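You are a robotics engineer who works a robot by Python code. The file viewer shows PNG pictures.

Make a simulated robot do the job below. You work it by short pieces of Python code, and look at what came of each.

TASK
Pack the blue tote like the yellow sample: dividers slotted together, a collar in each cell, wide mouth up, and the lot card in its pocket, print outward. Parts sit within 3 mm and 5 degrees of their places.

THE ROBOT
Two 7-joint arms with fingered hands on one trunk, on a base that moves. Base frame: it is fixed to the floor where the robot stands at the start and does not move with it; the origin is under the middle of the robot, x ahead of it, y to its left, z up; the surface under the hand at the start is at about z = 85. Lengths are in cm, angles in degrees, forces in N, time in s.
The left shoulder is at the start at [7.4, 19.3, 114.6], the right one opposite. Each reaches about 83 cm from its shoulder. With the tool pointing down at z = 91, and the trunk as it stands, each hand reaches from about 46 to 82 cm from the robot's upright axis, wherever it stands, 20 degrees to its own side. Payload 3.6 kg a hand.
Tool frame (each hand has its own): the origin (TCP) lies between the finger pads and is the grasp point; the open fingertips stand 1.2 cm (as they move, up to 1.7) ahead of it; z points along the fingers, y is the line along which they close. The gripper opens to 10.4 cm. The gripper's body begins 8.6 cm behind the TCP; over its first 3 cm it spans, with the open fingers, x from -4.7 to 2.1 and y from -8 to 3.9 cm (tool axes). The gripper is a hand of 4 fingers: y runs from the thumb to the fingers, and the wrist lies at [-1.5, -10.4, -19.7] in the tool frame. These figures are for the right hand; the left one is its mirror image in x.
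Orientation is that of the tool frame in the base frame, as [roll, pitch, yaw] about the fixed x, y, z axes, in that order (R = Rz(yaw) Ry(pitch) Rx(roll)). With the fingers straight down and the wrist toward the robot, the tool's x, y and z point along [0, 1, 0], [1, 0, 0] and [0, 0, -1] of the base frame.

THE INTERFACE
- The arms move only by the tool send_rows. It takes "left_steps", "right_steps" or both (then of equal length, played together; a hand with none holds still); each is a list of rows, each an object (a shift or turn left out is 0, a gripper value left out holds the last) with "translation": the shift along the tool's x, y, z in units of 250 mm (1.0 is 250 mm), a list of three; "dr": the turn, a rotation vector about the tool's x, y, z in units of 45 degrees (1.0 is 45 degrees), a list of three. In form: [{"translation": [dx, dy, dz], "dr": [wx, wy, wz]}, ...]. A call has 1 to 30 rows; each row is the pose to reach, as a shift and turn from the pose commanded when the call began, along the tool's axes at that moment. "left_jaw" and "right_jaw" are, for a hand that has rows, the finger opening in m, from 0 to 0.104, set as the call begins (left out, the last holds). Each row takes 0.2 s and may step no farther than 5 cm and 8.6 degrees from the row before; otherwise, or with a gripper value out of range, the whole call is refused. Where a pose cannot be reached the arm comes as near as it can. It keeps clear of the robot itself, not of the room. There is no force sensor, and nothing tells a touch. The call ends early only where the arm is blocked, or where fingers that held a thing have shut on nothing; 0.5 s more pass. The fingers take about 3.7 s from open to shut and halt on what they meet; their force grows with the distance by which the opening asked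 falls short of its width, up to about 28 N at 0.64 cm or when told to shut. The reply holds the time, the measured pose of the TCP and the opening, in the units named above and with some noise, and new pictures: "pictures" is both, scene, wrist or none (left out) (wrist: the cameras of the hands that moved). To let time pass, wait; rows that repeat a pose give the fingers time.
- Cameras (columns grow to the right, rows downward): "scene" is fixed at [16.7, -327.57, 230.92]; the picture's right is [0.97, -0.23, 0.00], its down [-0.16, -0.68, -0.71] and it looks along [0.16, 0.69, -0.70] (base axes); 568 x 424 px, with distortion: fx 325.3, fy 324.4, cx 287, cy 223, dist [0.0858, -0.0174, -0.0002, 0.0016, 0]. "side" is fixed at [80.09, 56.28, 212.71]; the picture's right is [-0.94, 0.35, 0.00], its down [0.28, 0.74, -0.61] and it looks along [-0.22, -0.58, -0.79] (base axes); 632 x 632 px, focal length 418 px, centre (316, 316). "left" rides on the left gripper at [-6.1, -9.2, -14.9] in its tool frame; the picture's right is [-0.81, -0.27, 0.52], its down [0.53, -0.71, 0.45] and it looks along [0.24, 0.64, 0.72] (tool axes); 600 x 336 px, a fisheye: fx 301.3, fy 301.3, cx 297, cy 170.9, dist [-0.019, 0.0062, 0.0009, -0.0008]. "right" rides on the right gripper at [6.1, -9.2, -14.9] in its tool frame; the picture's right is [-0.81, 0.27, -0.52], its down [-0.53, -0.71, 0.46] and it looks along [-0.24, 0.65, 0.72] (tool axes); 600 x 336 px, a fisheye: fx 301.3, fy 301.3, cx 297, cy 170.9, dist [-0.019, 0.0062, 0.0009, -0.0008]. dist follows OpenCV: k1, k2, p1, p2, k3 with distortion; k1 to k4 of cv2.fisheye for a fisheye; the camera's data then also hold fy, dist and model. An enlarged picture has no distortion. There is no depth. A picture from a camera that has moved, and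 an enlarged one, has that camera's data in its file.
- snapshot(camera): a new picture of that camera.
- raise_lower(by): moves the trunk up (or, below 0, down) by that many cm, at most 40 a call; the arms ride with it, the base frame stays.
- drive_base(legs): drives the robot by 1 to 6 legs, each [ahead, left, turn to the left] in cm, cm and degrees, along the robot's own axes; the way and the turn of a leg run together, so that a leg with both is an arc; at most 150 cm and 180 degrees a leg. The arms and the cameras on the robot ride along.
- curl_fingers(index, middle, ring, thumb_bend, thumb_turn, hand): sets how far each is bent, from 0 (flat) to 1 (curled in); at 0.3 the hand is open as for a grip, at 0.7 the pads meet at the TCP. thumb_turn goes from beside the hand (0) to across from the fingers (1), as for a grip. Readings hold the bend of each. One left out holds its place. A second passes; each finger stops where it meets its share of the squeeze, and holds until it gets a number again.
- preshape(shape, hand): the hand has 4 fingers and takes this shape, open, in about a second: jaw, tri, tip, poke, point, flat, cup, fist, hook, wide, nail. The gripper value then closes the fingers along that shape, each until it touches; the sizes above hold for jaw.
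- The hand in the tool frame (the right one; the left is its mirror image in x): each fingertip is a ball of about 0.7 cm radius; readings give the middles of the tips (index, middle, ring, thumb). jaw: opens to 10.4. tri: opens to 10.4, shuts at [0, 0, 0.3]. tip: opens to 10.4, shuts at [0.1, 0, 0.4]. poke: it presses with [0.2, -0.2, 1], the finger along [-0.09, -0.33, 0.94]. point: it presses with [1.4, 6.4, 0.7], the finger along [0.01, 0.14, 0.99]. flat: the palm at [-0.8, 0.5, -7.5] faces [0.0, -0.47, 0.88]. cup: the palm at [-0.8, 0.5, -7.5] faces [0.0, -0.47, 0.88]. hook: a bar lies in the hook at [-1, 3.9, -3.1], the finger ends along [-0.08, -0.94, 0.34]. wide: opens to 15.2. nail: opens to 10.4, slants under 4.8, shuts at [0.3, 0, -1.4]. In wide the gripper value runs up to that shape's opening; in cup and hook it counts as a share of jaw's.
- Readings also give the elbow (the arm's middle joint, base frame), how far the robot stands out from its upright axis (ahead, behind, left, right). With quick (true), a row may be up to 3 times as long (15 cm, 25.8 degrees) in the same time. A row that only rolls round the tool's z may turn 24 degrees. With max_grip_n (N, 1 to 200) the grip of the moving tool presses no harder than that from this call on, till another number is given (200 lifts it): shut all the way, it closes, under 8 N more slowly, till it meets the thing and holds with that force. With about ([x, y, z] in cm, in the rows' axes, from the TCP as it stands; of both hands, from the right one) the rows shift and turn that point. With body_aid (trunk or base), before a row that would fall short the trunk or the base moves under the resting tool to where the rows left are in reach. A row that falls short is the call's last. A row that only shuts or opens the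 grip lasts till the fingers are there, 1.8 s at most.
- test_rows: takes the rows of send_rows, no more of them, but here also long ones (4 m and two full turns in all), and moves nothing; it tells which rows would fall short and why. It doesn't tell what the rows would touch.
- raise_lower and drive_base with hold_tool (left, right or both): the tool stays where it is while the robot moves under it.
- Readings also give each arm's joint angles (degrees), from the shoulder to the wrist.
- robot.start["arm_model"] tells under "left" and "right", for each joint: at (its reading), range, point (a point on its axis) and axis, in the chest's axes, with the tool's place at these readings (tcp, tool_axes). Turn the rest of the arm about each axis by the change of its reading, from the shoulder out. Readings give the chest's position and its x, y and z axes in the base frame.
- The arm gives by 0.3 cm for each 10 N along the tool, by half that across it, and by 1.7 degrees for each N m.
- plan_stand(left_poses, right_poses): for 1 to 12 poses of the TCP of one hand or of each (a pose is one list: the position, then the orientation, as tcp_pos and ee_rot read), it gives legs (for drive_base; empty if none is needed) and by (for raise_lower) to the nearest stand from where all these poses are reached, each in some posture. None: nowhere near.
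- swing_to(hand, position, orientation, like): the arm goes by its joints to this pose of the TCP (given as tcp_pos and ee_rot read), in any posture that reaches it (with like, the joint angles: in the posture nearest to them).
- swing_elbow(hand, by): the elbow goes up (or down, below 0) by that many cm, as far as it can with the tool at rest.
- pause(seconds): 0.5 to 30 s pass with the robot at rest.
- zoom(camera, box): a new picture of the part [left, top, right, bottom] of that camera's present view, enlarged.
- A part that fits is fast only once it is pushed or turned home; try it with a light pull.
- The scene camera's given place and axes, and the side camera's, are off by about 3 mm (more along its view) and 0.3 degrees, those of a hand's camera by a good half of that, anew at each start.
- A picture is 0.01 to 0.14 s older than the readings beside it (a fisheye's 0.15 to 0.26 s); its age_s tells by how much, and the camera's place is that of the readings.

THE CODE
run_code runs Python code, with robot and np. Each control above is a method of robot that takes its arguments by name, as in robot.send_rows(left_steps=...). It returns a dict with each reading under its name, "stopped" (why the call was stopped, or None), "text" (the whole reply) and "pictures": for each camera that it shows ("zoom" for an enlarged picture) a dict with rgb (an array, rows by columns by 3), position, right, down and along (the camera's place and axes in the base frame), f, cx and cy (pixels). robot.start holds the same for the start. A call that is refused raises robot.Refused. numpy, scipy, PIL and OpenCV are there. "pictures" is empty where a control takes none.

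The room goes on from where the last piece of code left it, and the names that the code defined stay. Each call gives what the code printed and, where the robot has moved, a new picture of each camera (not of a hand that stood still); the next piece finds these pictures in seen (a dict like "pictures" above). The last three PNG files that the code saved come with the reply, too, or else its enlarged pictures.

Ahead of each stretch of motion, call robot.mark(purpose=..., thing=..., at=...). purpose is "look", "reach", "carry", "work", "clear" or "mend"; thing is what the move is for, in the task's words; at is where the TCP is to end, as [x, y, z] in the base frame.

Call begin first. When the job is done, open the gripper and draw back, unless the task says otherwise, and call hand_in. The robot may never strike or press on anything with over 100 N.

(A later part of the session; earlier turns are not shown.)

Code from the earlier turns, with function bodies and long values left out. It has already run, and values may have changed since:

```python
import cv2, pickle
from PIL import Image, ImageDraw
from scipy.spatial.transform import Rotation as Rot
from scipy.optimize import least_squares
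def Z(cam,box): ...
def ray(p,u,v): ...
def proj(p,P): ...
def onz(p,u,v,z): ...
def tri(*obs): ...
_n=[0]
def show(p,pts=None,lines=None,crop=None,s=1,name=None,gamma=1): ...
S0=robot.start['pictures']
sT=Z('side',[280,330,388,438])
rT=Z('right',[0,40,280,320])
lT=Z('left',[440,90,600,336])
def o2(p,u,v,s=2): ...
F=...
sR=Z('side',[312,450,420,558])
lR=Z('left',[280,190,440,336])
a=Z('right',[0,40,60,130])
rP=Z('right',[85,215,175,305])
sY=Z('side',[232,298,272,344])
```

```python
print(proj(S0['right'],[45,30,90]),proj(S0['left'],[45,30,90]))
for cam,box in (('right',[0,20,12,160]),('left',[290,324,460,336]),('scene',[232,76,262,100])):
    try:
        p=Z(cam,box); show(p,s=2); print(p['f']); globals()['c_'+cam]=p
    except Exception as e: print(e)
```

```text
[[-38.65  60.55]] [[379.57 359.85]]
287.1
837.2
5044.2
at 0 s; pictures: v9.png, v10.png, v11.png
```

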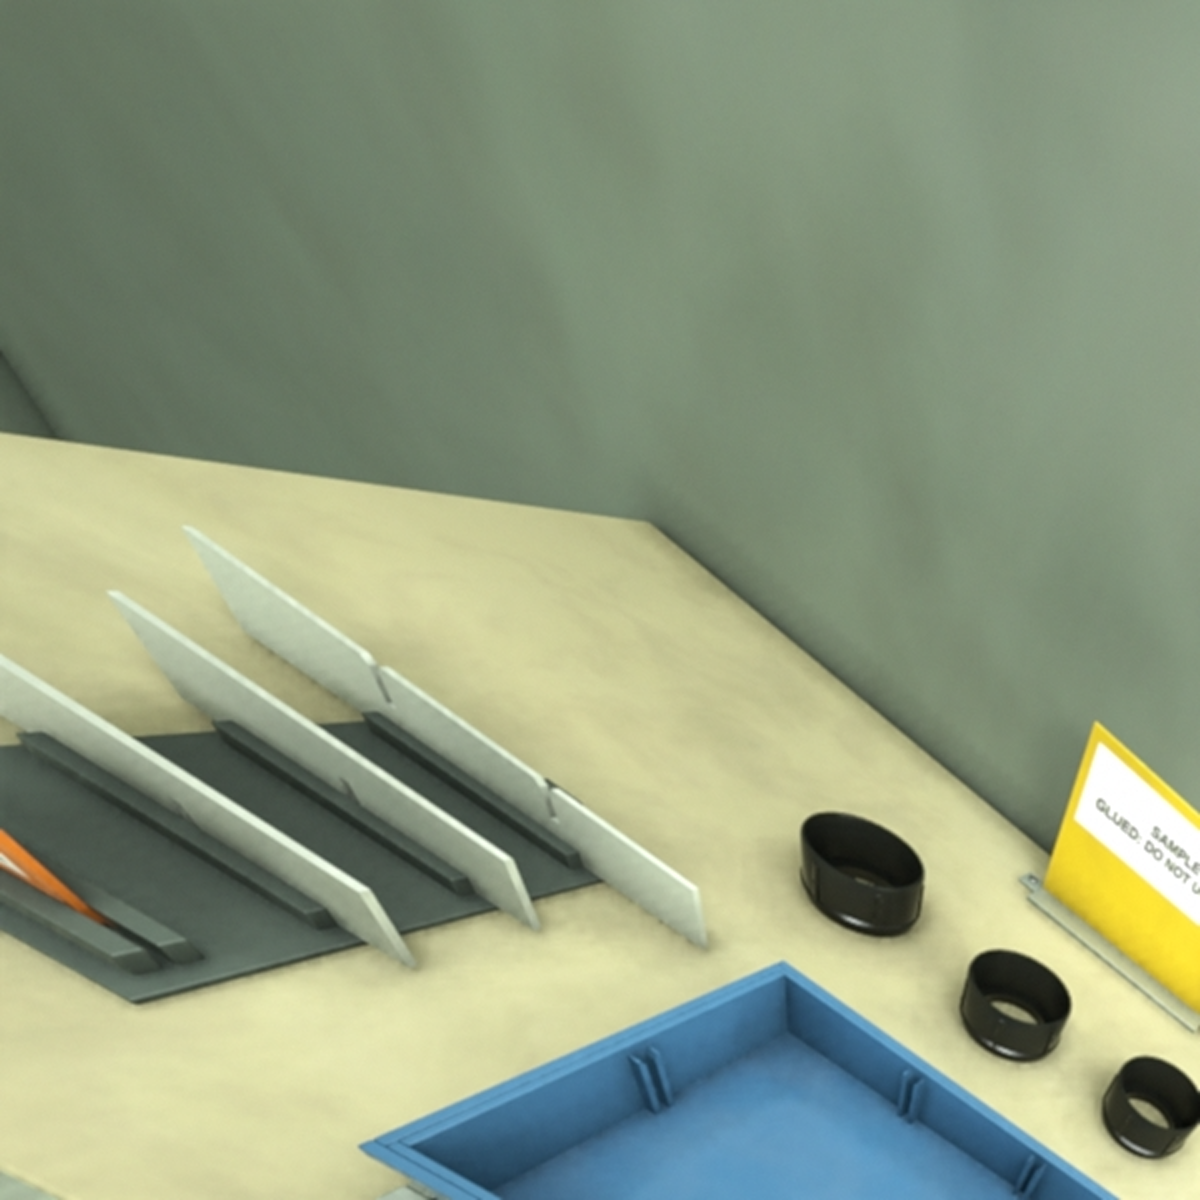

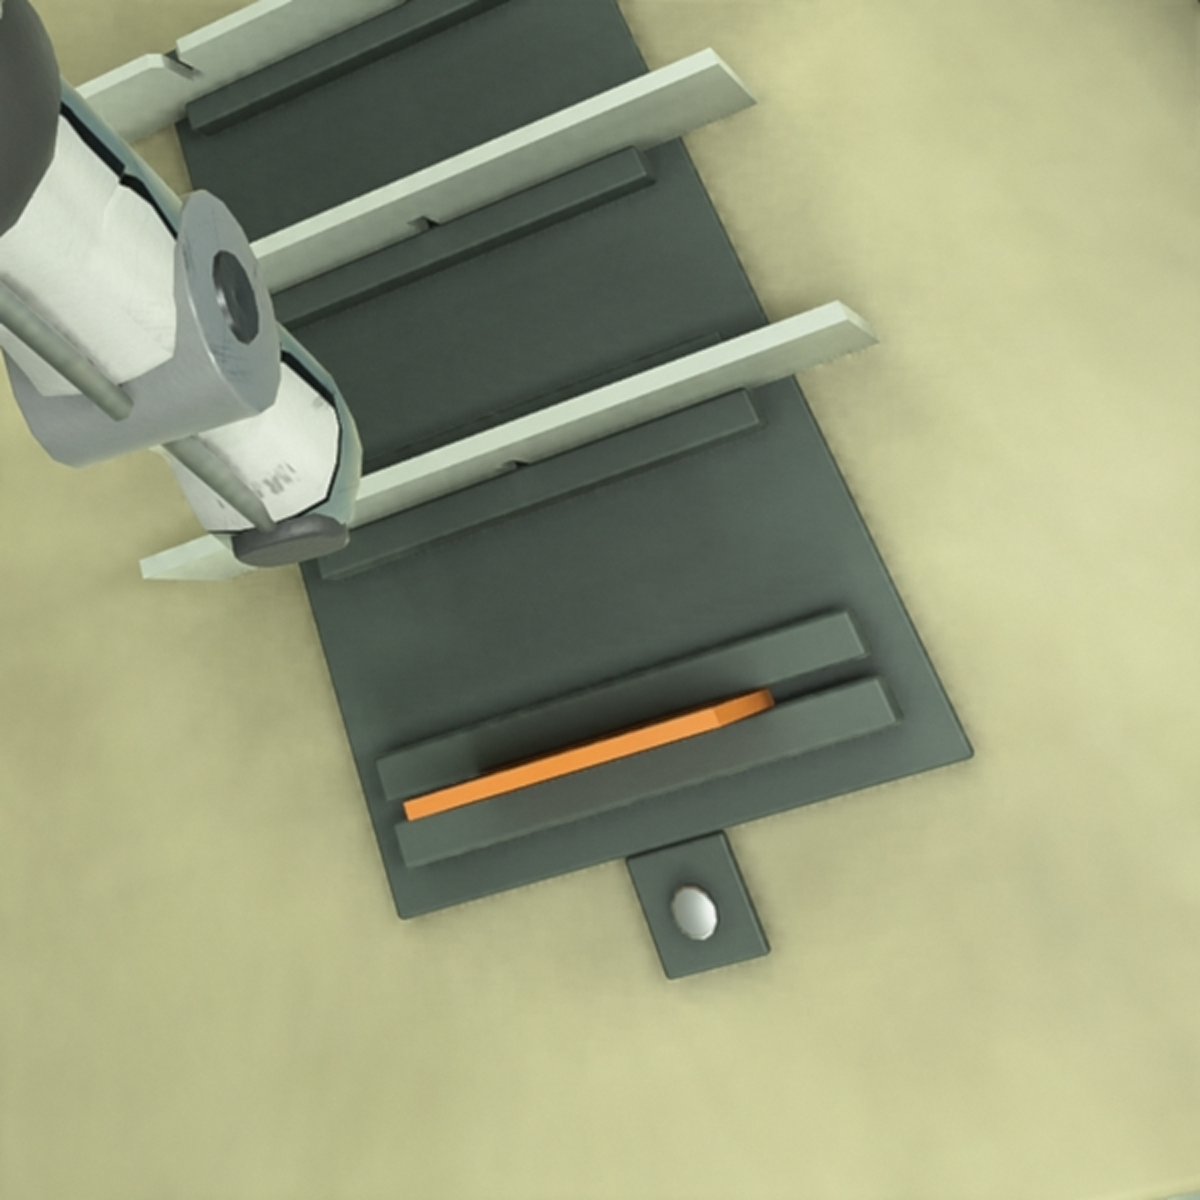

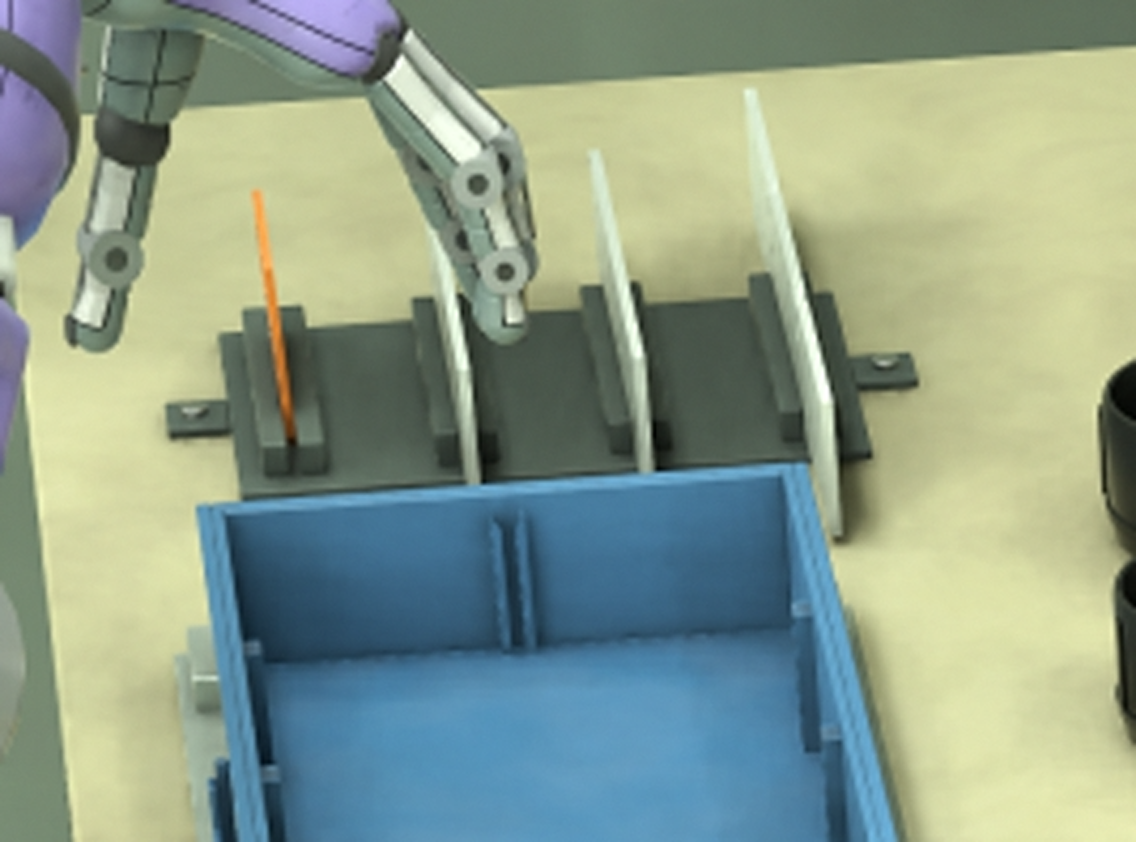

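```python
np.set_printoptions(precision=3)
for i in range(4):
    r=robot.snapshot(camera='left')
    print({k:v for k,v in r.items() if k not in('pictures','text')})
    p=r['pictures']['left'];print(p['position'],p['right'],p['along'])
import time
```

```text
{'stopped': None, 'taken': ''}
[ 44.52  16.71 133.67] [-0.275 -0.811 -0.516] [ 0.644  0.243 -0.725]
{'stopped': None, 'taken': ''}
[ 44.52  16.71 133.67] [-0.275 -0.811 -0.516] [ 0.644  0.243 -0.725]
{'stopped': None, 'taken': ''}
[ 44.52  16.71 133.67] [-0.275 -0.811 -0.516] [ 0.644  0.243 -0.725]
{'stopped': None, 'taken': ''}
[ 44.52  16.71 133.67] [-0.275 -0.811 -0.516] [ 0.644  0.243 -0.725]
at 0 s; pictures: none, as the robot has not moved
```

```python
rA=Z('right',[10,55,130,175]); rB=Z('right',[130,110,270,250]); lA=Z('left',[450,170,600,320])
for p in (rA,rB,lA): show(p,s=2,gamma=0.8)
```

```text
at 0 s; pictures: v12.png, v13.png, v14.png
```

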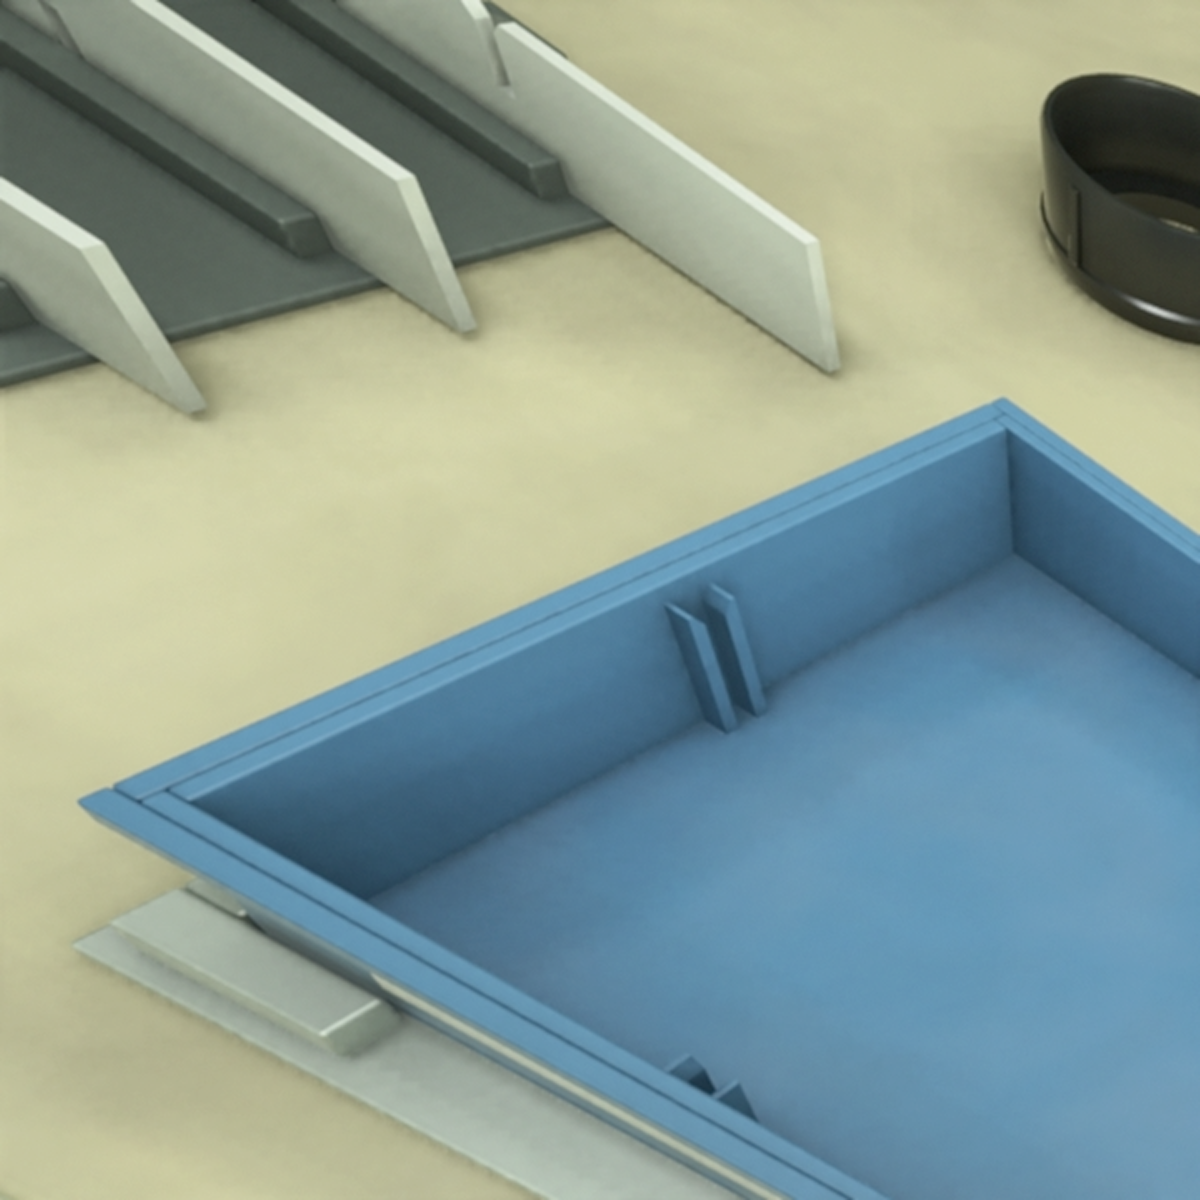

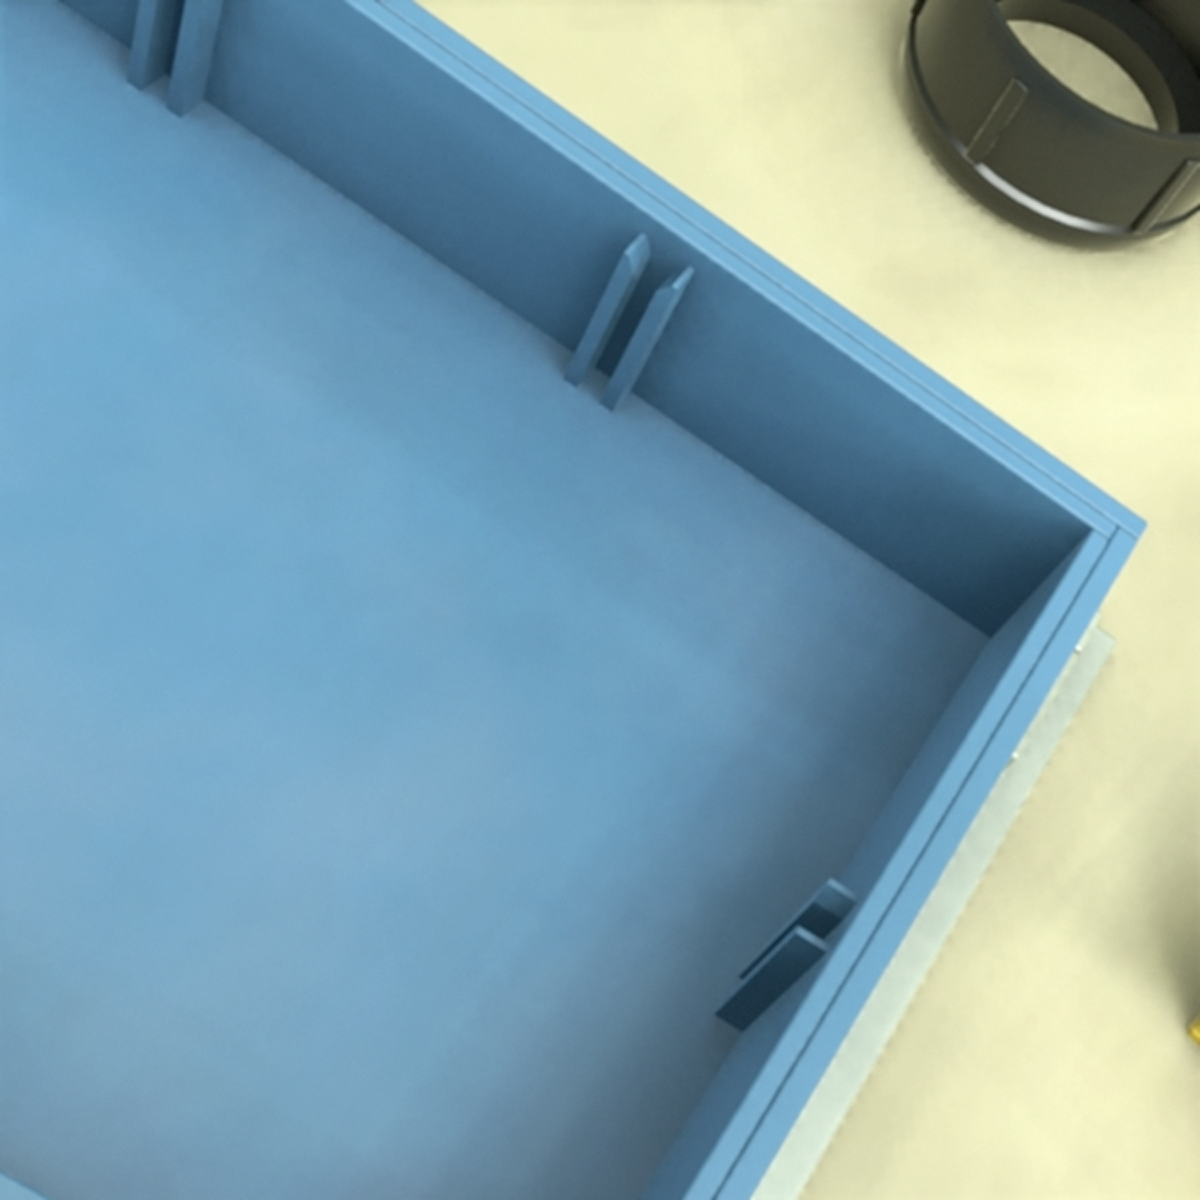

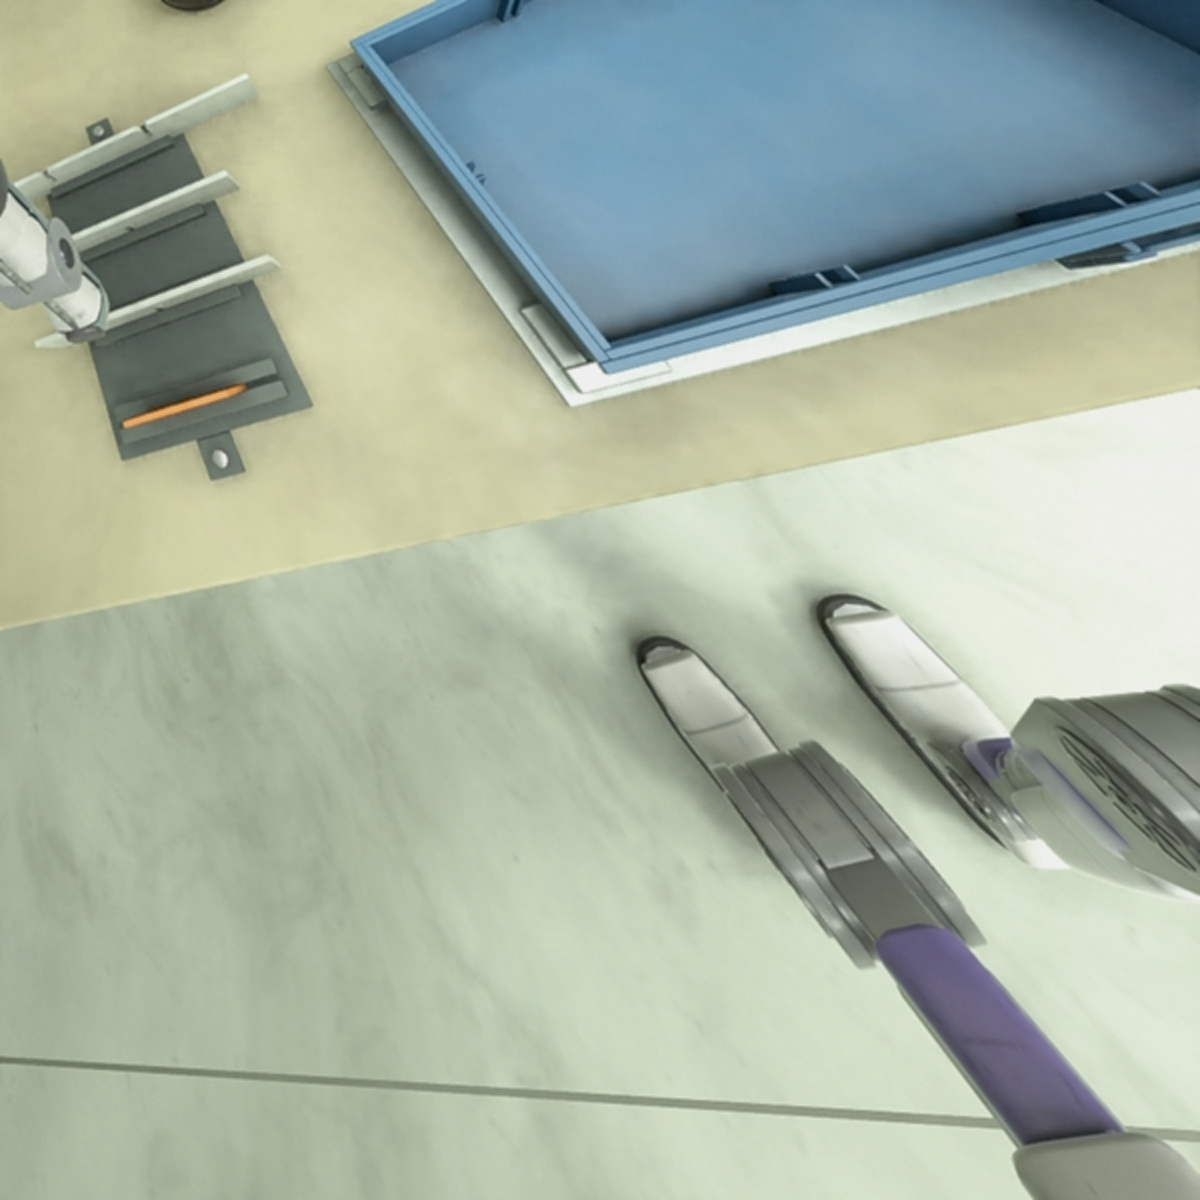

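```python
def Rz(a): return Rot.from_euler('z',a,degrees=True).as_matrix()
def Ry(a): return Rot.from_euler('y',a,degrees=True).as_matrix()
def Rx(a): return Rot.from_euler('x',a,degrees=True).as_matrix()
PAR={};PRI={}
def addp(k,v,s=None):
    PAR[k]=float(v)
    if s: PRI[k]=(float(v),s)
    else: PRI.pop(k,None)
for c,(sp,sa) in dict(side=(.3,.3),scene=(.3,.3),left=(.17,.17),right=(.17,.17)).items():
    for i in range(3): addp(f'{c}_t{i}',0,sp*(2 if i==2 else 1)); addp(f'{c}_r{i}',0,sa)
def cor(p,c,P=None):
    P=P or PAR
    B=np.stack([p['right'],p['down'],p['along']],1)
    q=dict(p); q['position']=p['position']+B@[P[f'{c}_t{i}'] for i in range(3)]
    B=B@cv2.Rodrigues(np.radians([P[f'{c}_r{i}'] for i in range(3)]))[0]
    q['right'],q['down'],q['along']=B.T
    return q
for k,v in dict(tx=50.2,ty=-6.3,tz=91,tyaw=-3.4,ta=9.25,tb=14,tw=.9,td=5,dt=.4,dh=4.8,Ll=27.7,Ls=18.2,cw=7,ct=.3,ch=7).items(): addp(k,v)
def TP(P,x,y,z): return np.array([P['tx'],P['ty'],P['tz']])+Rz(P['tyaw'])@[x,y,z]
def tout(sx,sy): return lambda P:TP(P,sx*(P['ta']+P['tw']),sy*(P['tb']+P['tw']),0)
def tin(sx,sy,fl=0): return lambda P:TP(P,sx*P['ta'],sy*P['tb'],-fl*P['td'])
for n,(x,y) in dict(L=(63.7,28.7),A=(57.7,29.1),B=(51.7,29.5),C=(45.5,30)).items():
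    addp(n+'x',x);addp(n+'y',y);addp(n+'yaw',-3.4);addp(n+'lean',0,3)
addp('rz',85.6)
DIM=dict(L=('Ll','dt','dh'),A=('Ls','dt','dh'),B=('Ls','dt','dh'),C=('cw','ct','ch'))
def dv(n,sx,sy,top):
    l,t,h=DIM[n]
    return lambda P:np.array([P[n+'x'],P[n+'y'],P['rz']])+Rz(P[n+'yaw'])@Ry(P[n+'lean'])@[sx*P[t]/2,sy*P[l]/2,top*P[h]]
def free(n,X):
    for i in range(3): addp(f'{n}{i}',X[i])
    return lambda P:np.array([P[f'{n}{i}'] for i in range(3)])
OBS=[]
def ob(p,c,fn,u,v,s=2,sig=.7): OBS.append((p,c,fn,np.array([u,v])/s,sig))
for fn,u,v in [(tout(1,1),433,1139),(tout(1,-1),132,231),(tout(-1,-1),776,65),(tin(1,1),456,1103),(tin(1,-1),169,246),(tin(-1,-1),757,93),(tin(1,-1,1),199,331),(tin(-1,-1,1),749,189)]: ob(sT,'side',fn,u,v)
for fn,u,v in [(tout(1,1),712,234),(tout(1,-1),1160,552),(tout(-1,-1),971,868),(tout(-1,1),216,453),(tin(-1,-1),967,838)]: ob(rT,'right',fn,u,v)
for fn,u,v in [(tout(1,1),498,242),(tout(1,-1),941,36),(tout(-1,1),708,517),(tin(1,-1),937,52),(tin(-1,1),712,489),(tin(1,-1,1),898,98)]: ob(lT,'left',fn,u,v)
for fn,u,v in [(tout(1,1),350,41),(tout(-1,1),605,374),(tin(-1,1),609,342),(tin(1,1),370,46)]: ob(lA,'left',fn,u,v)
for fn,u,v in [(tout(1,1),1003,397),(tout(-1,1),77,802),(tin(1,1),1007,429),(tin(-1,1),187,800),(tin(1,1,1),1014,553),
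   (dv('L',-1,-1,1),806,243),(dv('L',1,-1,1),818,239),(dv('L',-1,-1,0),829,373),(dv('L',1,-1,0),840,369),
   (dv('A',-1,-1,1),398,181),(dv('A',1,-1,1),415,177),(dv('A',-1,-1,0),462,333),(dv('A',1,-1,0),476,329),
   (dv('B',-1,-1,1),82,249),(dv('B',1,-1,1),103,244),(dv('B',-1,-1,0),190,412),(dv('B',1,-1,0),207,407)]: ob(rA,'right',fn,u,v)
for fn,u,v in [(tout(1,-1),1147,523),(tin(1,-1),1092,527),(tin(1,-1,1),990,637)]: ob(rB,'right',fn,u,v)
b1=free('b1',[67,28.5,85.8]);b2=free('b2',[42.5,30,85.8]);k1=free('k1',[43,23,85.6]);k2=free('k2',[44,37,85.6])
for fn,u,v in [(dv('L',1,-1,1),84,25),(dv('L',-1,-1,1),99,20),(dv('L',1,1,1),466,1218),(dv('L',-1,1,1),484,1212),
   (dv('A',1,-1,1),369,133),(dv('A',-1,-1,1),385,128),(dv('A',1,1,1),640,903),(dv('A',-1,1,1),657,897),(dv('A',1,1,0),624,946),(dv('A',1,-1,0),360,196),
   (dv('B',1,-1,1),593,63),(dv('B',-1,-1,1),609,58),(dv('B',1,1,1),883,818),(dv('B',-1,1,1),899,812),(dv('B',1,1,0),858,862),(dv('B',1,-1,0),578,125),
   (dv('C',1,-1,1),920,184),(dv('C',-1,-1,1),931,180),(dv('C',1,1,1),1038,469),(dv('C',-1,1,1),1050,465),(b1,139,665),(b2,1060,357),(k1,902,114),(k2,1130,657)]: ob(sR,'side',fn,u,v)
for fn,u,v in [(dv('L',1,-1,1),920,150),(dv('L',-1,-1,1),927,164),(dv('L',-1,-1,0),964,229),
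   (dv('A',1,-1,1),850,470),(dv('A',-1,-1,1),857,486),(dv('A',-1,-1,0),902,529),
   (dv('B',1,-1,1),991,747),(dv('B',-1,-1,1),1000,767),(dv('B',-1,-1,0),1036,793),(dv('B',1,1,1),222,1035),(dv('B',-1,1,1),227,1054),(b1,431,339)]: ob(lR,'left',fn,u,v)
for fn,u,v in [(dv('C',1,-1,1),714,707),(dv('C',-1,-1,1),721,726),(dv('C',1,1,1),403,802),(dv('C',-1,1,1),408,821),(b2,694,912),(k1,973,754),(k2,399,918)]: ob(c_left,'left',fn,u,v)
for fn,u,v in [(dv('L',-1,1,1),183,527),(dv('A',-1,1,1),107,592),(k1,134,1000)]: ob(c_right,'right',fn,u,v)
addp('ch',7,3)
EXTRA=[]
def resid(P,obs=None):
    out=[];cache={}
    for o in (OBS if obs is None else obs):
        p,c,fn,uv,sig=o
        if id(p) not in cache: cache[id(p)]=cor(p,c,P)
        q=cache[id(p)];X=fn(P)
        if X.ndim==1: out.append((proj(q,X)[0]-uv)/sig)
        else:
            a,b=proj(q,X);d=(b-a)/np.linalg.norm(b-a);out.append(((np.atleast_2d(uv)-a)@[-d[1],d[0]])/sig)
    return out
def solve(keys=None,obs=None,verbose=True):
    keys=keys or list(PAR)
    def f(x):
        P=dict(PAR);P.update(zip(keys,x))
        return np.concatenate(resid(P,obs)+[[(P[k]-m)/s for k,(m,s) in PRI.items() if k in keys]]+[np.atleast_1d(e(P)) for e in EXTRA])
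    r=least_squares(f,[PAR[k] for k in keys],loss='soft_l1',f_scale=2,diff_step=None)
    PAR.update(zip(keys,r.x)); C=np.linalg.pinv(r.jac.T@r.jac); sd=dict(zip(keys,np.sqrt(np.diag(C))))
    if verbose:
        print('rms',np.sqrt(np.mean(r.fun**2)),'max',np.abs(r.fun).max())
        print('; '.join(f'{k}={PAR[k]:.2f}±{sd[k]:.2f}' for k in keys))
    return sd
sd=solve()
```

```text
rms 1.3131648450121682 max 15.683856879632858
side_t0=0.05±0.24; side_r0=0.10±0.09; side_t1=-0.01±0.22; side_r1=0.15±0.10; side_t2=0.10±0.48; side_r2=0.18±0.12; scene_t0=0.00±0.30; scene_r0=0.00±0.30; scene_t1=0.00±0.30; scene_r1=-0.00±0.30; scene_t2=-0.00±0.60; scene_r2=0.00±0.30; left_t0=-0.04±0.14; left_r0=-0.03±0.12; left_t1=0.03±0.13; left_r1=-0.00±0.11; left_t2=-0.15±0.21; left_r2=0.06±0.10; right_t0=0.03±0.13; right_r0=0.04±0.09; right_t1=0.00±0.15; right_r1=-0.07±0.09; right_t2=0.27±0.23; right_r2=-0.01±0.09; tx=50.08±0.19; ty=-6.27±0.13; tz=91.14±0.28; tyaw=-3.71±0.11; ta=9.23±0.04; tb=13.99±0.07; tw=0.87±0.01; td=5.01±0.05; dt=0.38±0.01; dh=4.59±0.03; Ll=27.81±0.13; Ls=18.33±0.09; cw=7.02±0.04; ct=0.32±0.02; ch=6.15±0.06; Lx=63.82±0.22; Ly=28.81±0.18; Lyaw=-3.66±0.12; Llean=0.22±0.38; Ax=57.85±0.21; Ay=29.20±0.18; Ayaw=-3.61±0.13; Alean=0.23±0.26; Bx=51.89±0.20; By=29.58±0.18; Byaw=-3.60±0.12; Blean=0.09±0.23; Cx=45.74±0.36; Cy=29.97±0.18; Cyaw=-3.75±0.19; Clean=0.10±2.92; rz=85.61±0.31; b10=67.00±0.23; b11=28.59±0.18; b12=85.91±0.32; b20=42.70±0.18; b21=30.14±0.18; b22=85.88±0.32; k10=43.52±0.18; k11=23.14±0.16; k12=85.52±0.31; k20=44.40±0.19; k21=36.99±0.21; k22=85.60±0.32
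at 0 s; pictures: none, as the robot has not moved
```

```python
for i,(o,r) in enumerate(zip(OBS,resid(PAR))):
    if np.abs(r).max()>2: print(i,o[1],o[3]*2,r)
def show(p,pts=None,lines=None,crop=None,s=1,name=None,gamma=1):
    im=p['rgb']
    if gamma!=1: im=(255*(im/255.)**gamma).astype(np.uint8)
    x0=y0=0
    if crop: x0,y0,x1,y1=crop; im=im[y0:y1,x0:x1]
    im=cv2.resize(im,None,fx=s,fy=s,interpolation=cv2.INTER_CUBIC).copy()
    f=lambda uv:((uv-[x0,y0])*s-0.5)
    if lines is not None:
        for L in lines:
            L=np.array(L,float)
            L=np.concatenate([np.linspace(L[i],L[i+1],8) for i in range(len(L)-1)])
            uv=f(proj(p,L)); cv2.polylines(im,[np.round(uv*16).astype(np.int32)],False,(255,0,0),1,cv2.LINE_AA,4)
    if pts is not None:
        for uv in f(proj(p,pts)):
            cv2.circle(im,tuple(int(a) for a in np.round(uv*16)),32,(255,0,255),-1,cv2.LINE_AA,4)
    _n[0]+=1
    Image.fromarray(im).save(name or f'v{_n[0]}.png')
sC1=Z('side',[165,272,271,378]);sC2=Z('side',[205,360,330,485]);sS=Z('side',[222,255,328,361])
for p in (sC1,sC2,sS): show(p,s=2,gamma=.6)
```

```text
6 side [199. 331.] [-15.684   4.145]
11 right [216. 453.] [-0.74  -2.218]
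17 left [712. 489.] [0.083 3.853]
21 left [609. 342.] [0.77  3.424]
at 0 s; pictures: v15.png, v16.png, v17.png
```

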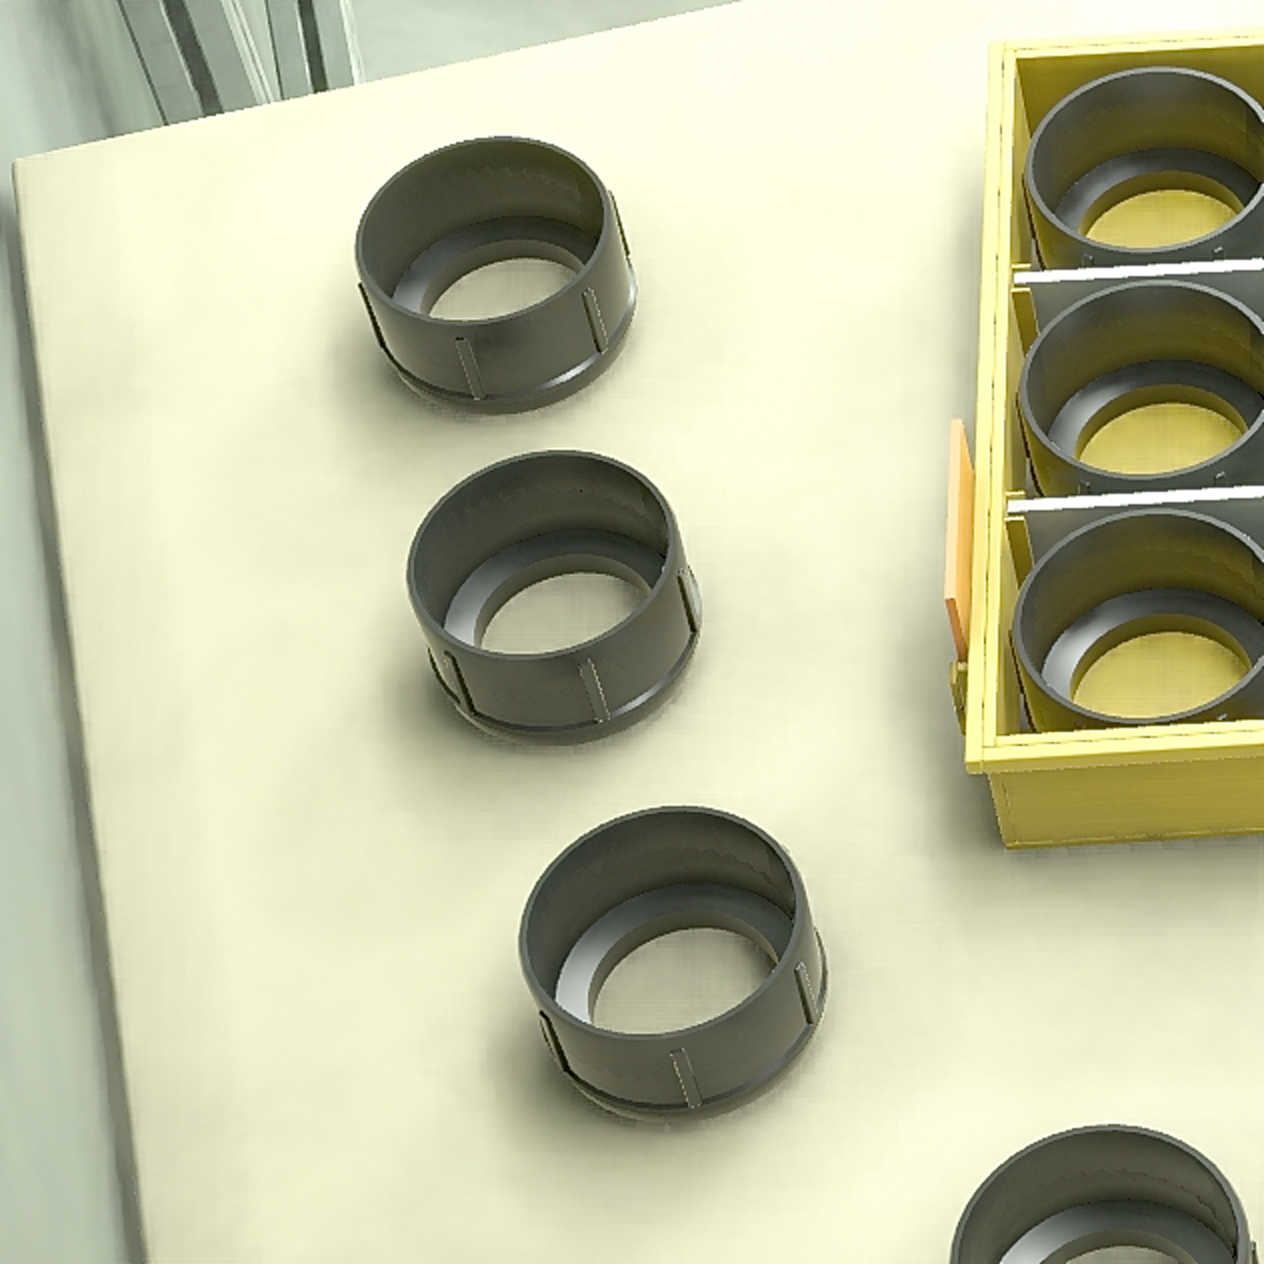

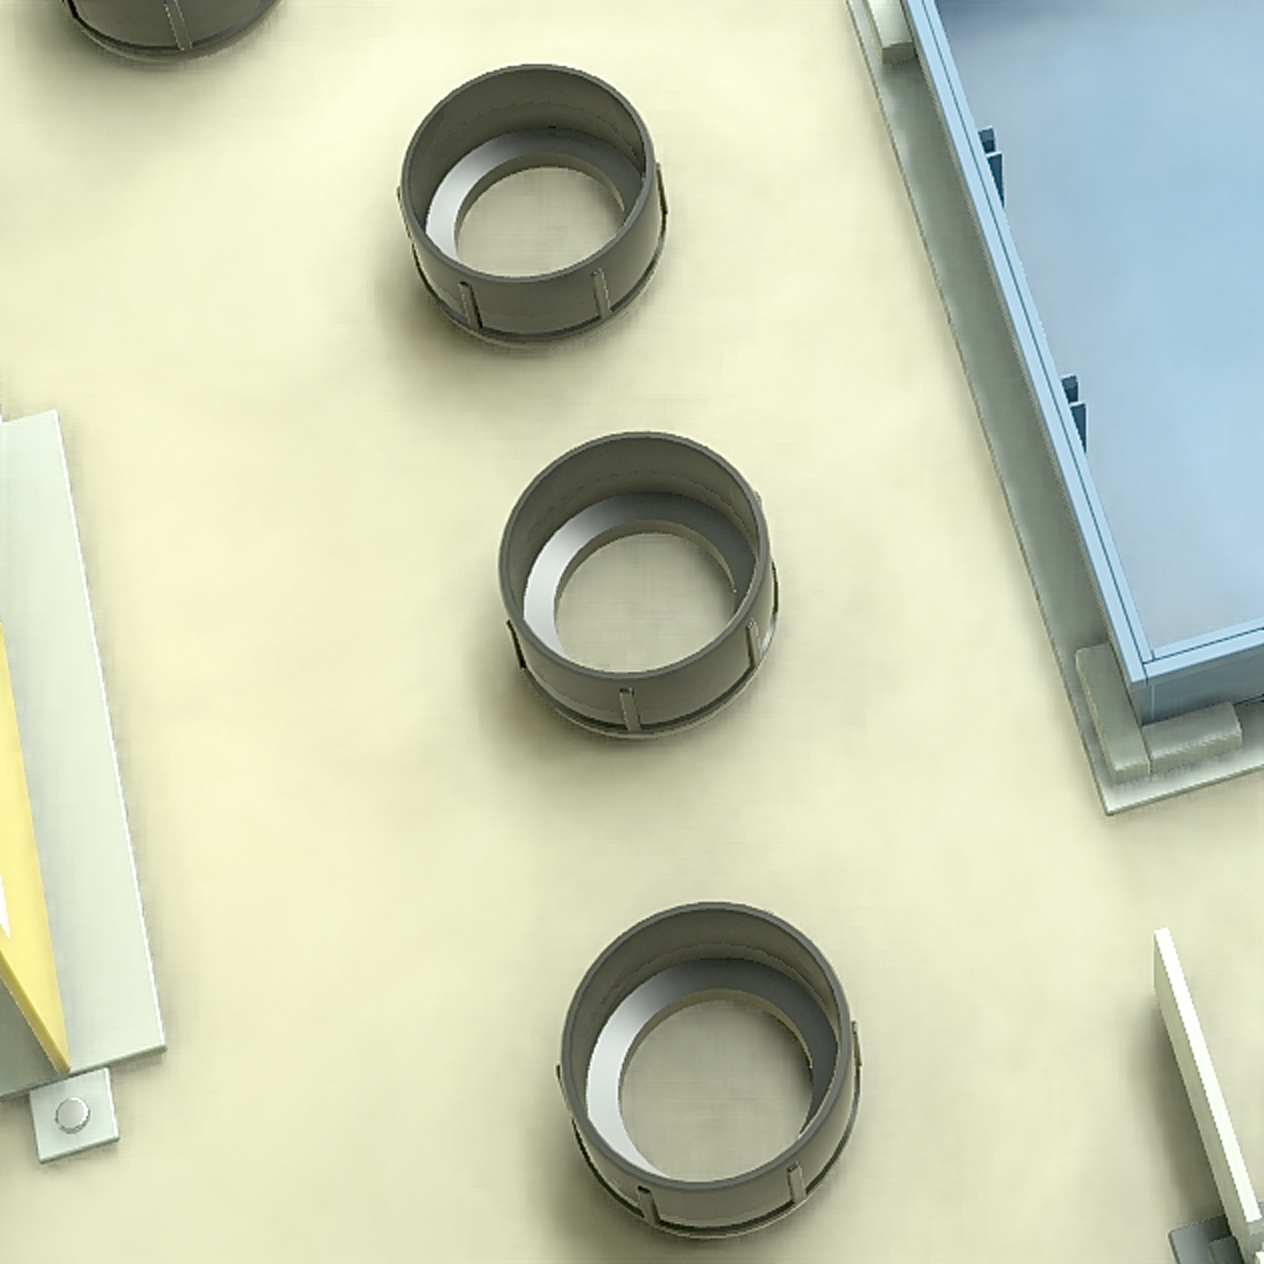

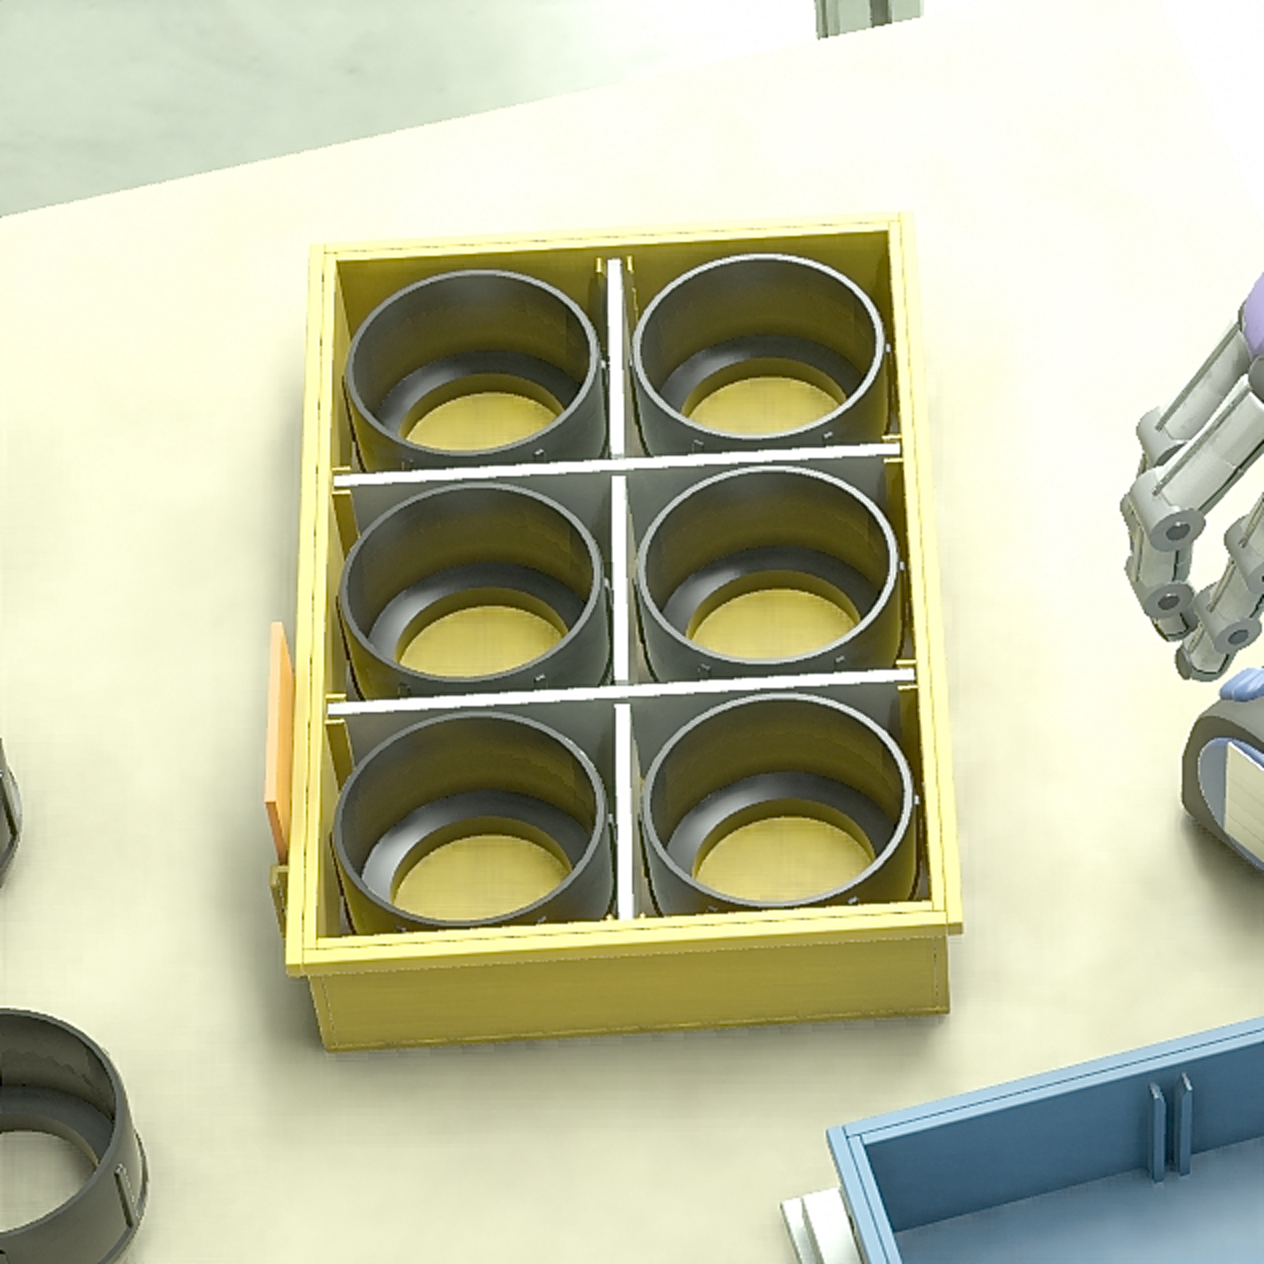

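```python
OBS[:]=[o for i,o in enumerate(OBS) if i not in (6,11,17,21)]
sd=solve()
from scipy.ndimage import map_coordinates, gaussian_filter
def circ(c,r,n=48):
    a=np.linspace(0,2*np.pi,n+1); return np.array(c)+r*np.stack([np.cos(a),np.sin(a),0*a],1)
def fitcirc(p,uvs,z,s=2):
    Q=np.array([onz(p,u/s,v/s,z) for u,v in uvs])[:,:2]
    r=least_squares(lambda x:np.linalg.norm(Q-x[:2],axis=1)-x[2],[*Q.mean(0),4]);return r.x,r.fun
# silhouette fit: hull of the top circle (R,H) and the foot bead
def sil(p,u,v):
    g=p['rgb'].astype(float).mean(2); m=(g<115).astype(np.uint8)
    cs,_=cv2.findContours(m,cv2.RETR_EXTERNAL,cv2.CHAIN_APPROX_NONE)
    for c in cs:
        if cv2.pointPolygonTest(c,(u,v),False)>0: return c[:,0,:]+.5
ang=np.linspace(0,2*np.pi,36,endpoint=False);D=np.stack([np.cos(ang),np.sin(ang)])
SC=[(sC2,710,1070),(sC2,640,580),(sC2,530,200),(sC1,670,960),(sC1,550,590),(sC1,495,270)]
sup=[(sil(p,u/2,v/2)@D).max(0)+.4 for p,u,v in SC]
rC=Z('right',[110,0,290,140]);show(rC,s=1.5)
ZT=85.25
def f(x):
    R,H,Rb,hb=x[:4];o=[]
    for i,(p,u,v) in enumerate(SC):
        c=x[4+2*i:6+2*i];q=cor(p,'side')
        o.append((proj(q,np.r_[circ([*c,ZT+H],R),circ([*c,ZT+hb],Rb)])@D).max(0)-sup[i])
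    return np.concatenate(o)
r=least_squares(f,np.r_[4.1,5,4.2,.5,np.concatenate([onz(cor(p,'side'),u/2,v/2,88)[:2] for p,u,v in SC])],loss='soft_l1')
print(r.x,r.fun.std())
q=cor(sC2,'side')
print('foot hole',fitcirc(q,[(620,1095),(650,1028),(720,1000),(785,1030),(811,1085)],ZT))
print('foot hole',fitcirc(q,[(555,610),(580,560),(648,532),(710,553),(735,600)],ZT))
def toT(X): return Rz(-PAR['tyaw'])@(X-TP(PAR,0,0,0))
def tr(*a):
    X,e=tri(*[(cor(p,c),u/2,v/2) for p,c,u,v in a]);return toT(X),e
print('rib',tr((sT,'side',454,184),(rB,'right',857,897)))
print('rib',tr((sT,'side',485,175),(rB,'right',826,944)))
q=cor(rB,'right')
for uv in [(565,379),(577,387),(600,402),(613,410),(716,1015),(740,1031)]: print('foot',toT(onz(q,uv[0]/2,uv[1]/2,PAR['tz']-PAR['td'])))
print('pocket',tr((sT,'side',832,180),(rP,'right',972,695)),tr((sT,'side',922,381),(rP,'right',378,368)))
```

```text
rms 0.5188584215990697 max 1.5244890573191179
side_t0=0.02±0.24; side_r0=0.16±0.09; side_t1=0.08±0.22; side_r1=0.18±0.10; side_t2=0.13±0.48; side_r2=0.17±0.12; scene_t0=-0.00±0.30; scene_r0=0.00±0.30; scene_t1=-0.00±0.30; scene_r1=0.00±0.30; scene_t2=-0.00±0.60; scene_r2=0.00±0.30; left_t0=-0.04±0.14; left_r0=-0.07±0.12; left_t1=0.01±0.13; left_r1=0.00±0.11; left_t2=-0.18±0.21; left_r2=0.04±0.10; right_t0=0.03±0.13; right_r0=0.05±0.09; right_t1=0.02±0.15; right_r1=-0.01±0.09; right_t2=0.17±0.22; right_r2=-0.02±0.09; tx=50.04±0.19; ty=-6.28±0.13; tz=91.20±0.28; tyaw=-3.68±0.11; ta=9.25±0.04; tb=14.00±0.07; tw=0.86±0.01; td=5.06±0.05; dt=0.38±0.01; dh=4.59±0.03; Ll=27.79±0.13; Ls=18.32±0.09; cw=7.02±0.04; ct=0.32±0.02; ch=6.14±0.06; Lx=63.78±0.22; Ly=28.79±0.18; Lyaw=-3.67±0.12; Llean=0.17±0.37; Ax=57.81±0.21; Ay=29.17±0.18; Ayaw=-3.63±0.13; Alean=0.23±0.26; Bx=51.84±0.19; By=29.55±0.18; Byaw=-3.61±0.12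; Blean=0.08±0.23; Cx=45.71±0.36; Cy=29.94±0.18; Cyaw=-3.74±0.19; Clean=0.10±2.92; rz=85.67±0.30; b10=66.95±0.23; b11=28.56±0.18; b12=85.97±0.31; b20=42.66±0.18; b21=30.11±0.18; b22=85.93±0.32; k10=43.48±0.18; k11=23.10±0.16; k12=85.58±0.31; k20=44.36±0.19; k21=36.95±0.21; k22=85.65±0.32
[  4.532   3.817   4.947  -0.027  76.81   13.262  74.254  -2.174  73.574 -16.533  82.695 -31.935  83.022 -46.801  81.719 -60.868] 4.767532191561842
foot hole (array([76.424, 13.127,  2.84 ]), array([-0.025,  0.033,  0.008, -0.049,  0.034]))
foot hole (array([73.917, -2.151,  2.905]), array([-0.013,  0.025, -0.02 ,  0.006,  0.002]))
rib (array([  0.457, -13.929,  -0.447]), array([0.025, 0.025]))
rib (array([ -0.531, -13.915,  -0.407]), array([0.003, 0.003]))
foot [ 8.632 -4.232 -5.056]
foot [ 8.635 -4.502 -5.056]
foot [ 8.647 -5.018 -5.056]
foot [ 8.663 -5.305 -5.056]
foot [ -0.584 -13.447  -5.056]
foot [ -0.601 -13.957  -5.056]
pocket (array([-10.439, -10.771,  -0.576]), array([0.028, 0.028])) (array([-10.45 ,  -3.25 ,  -0.391]), array([0.012, 0.012]))
at 0 s; pictures: v18.png
```

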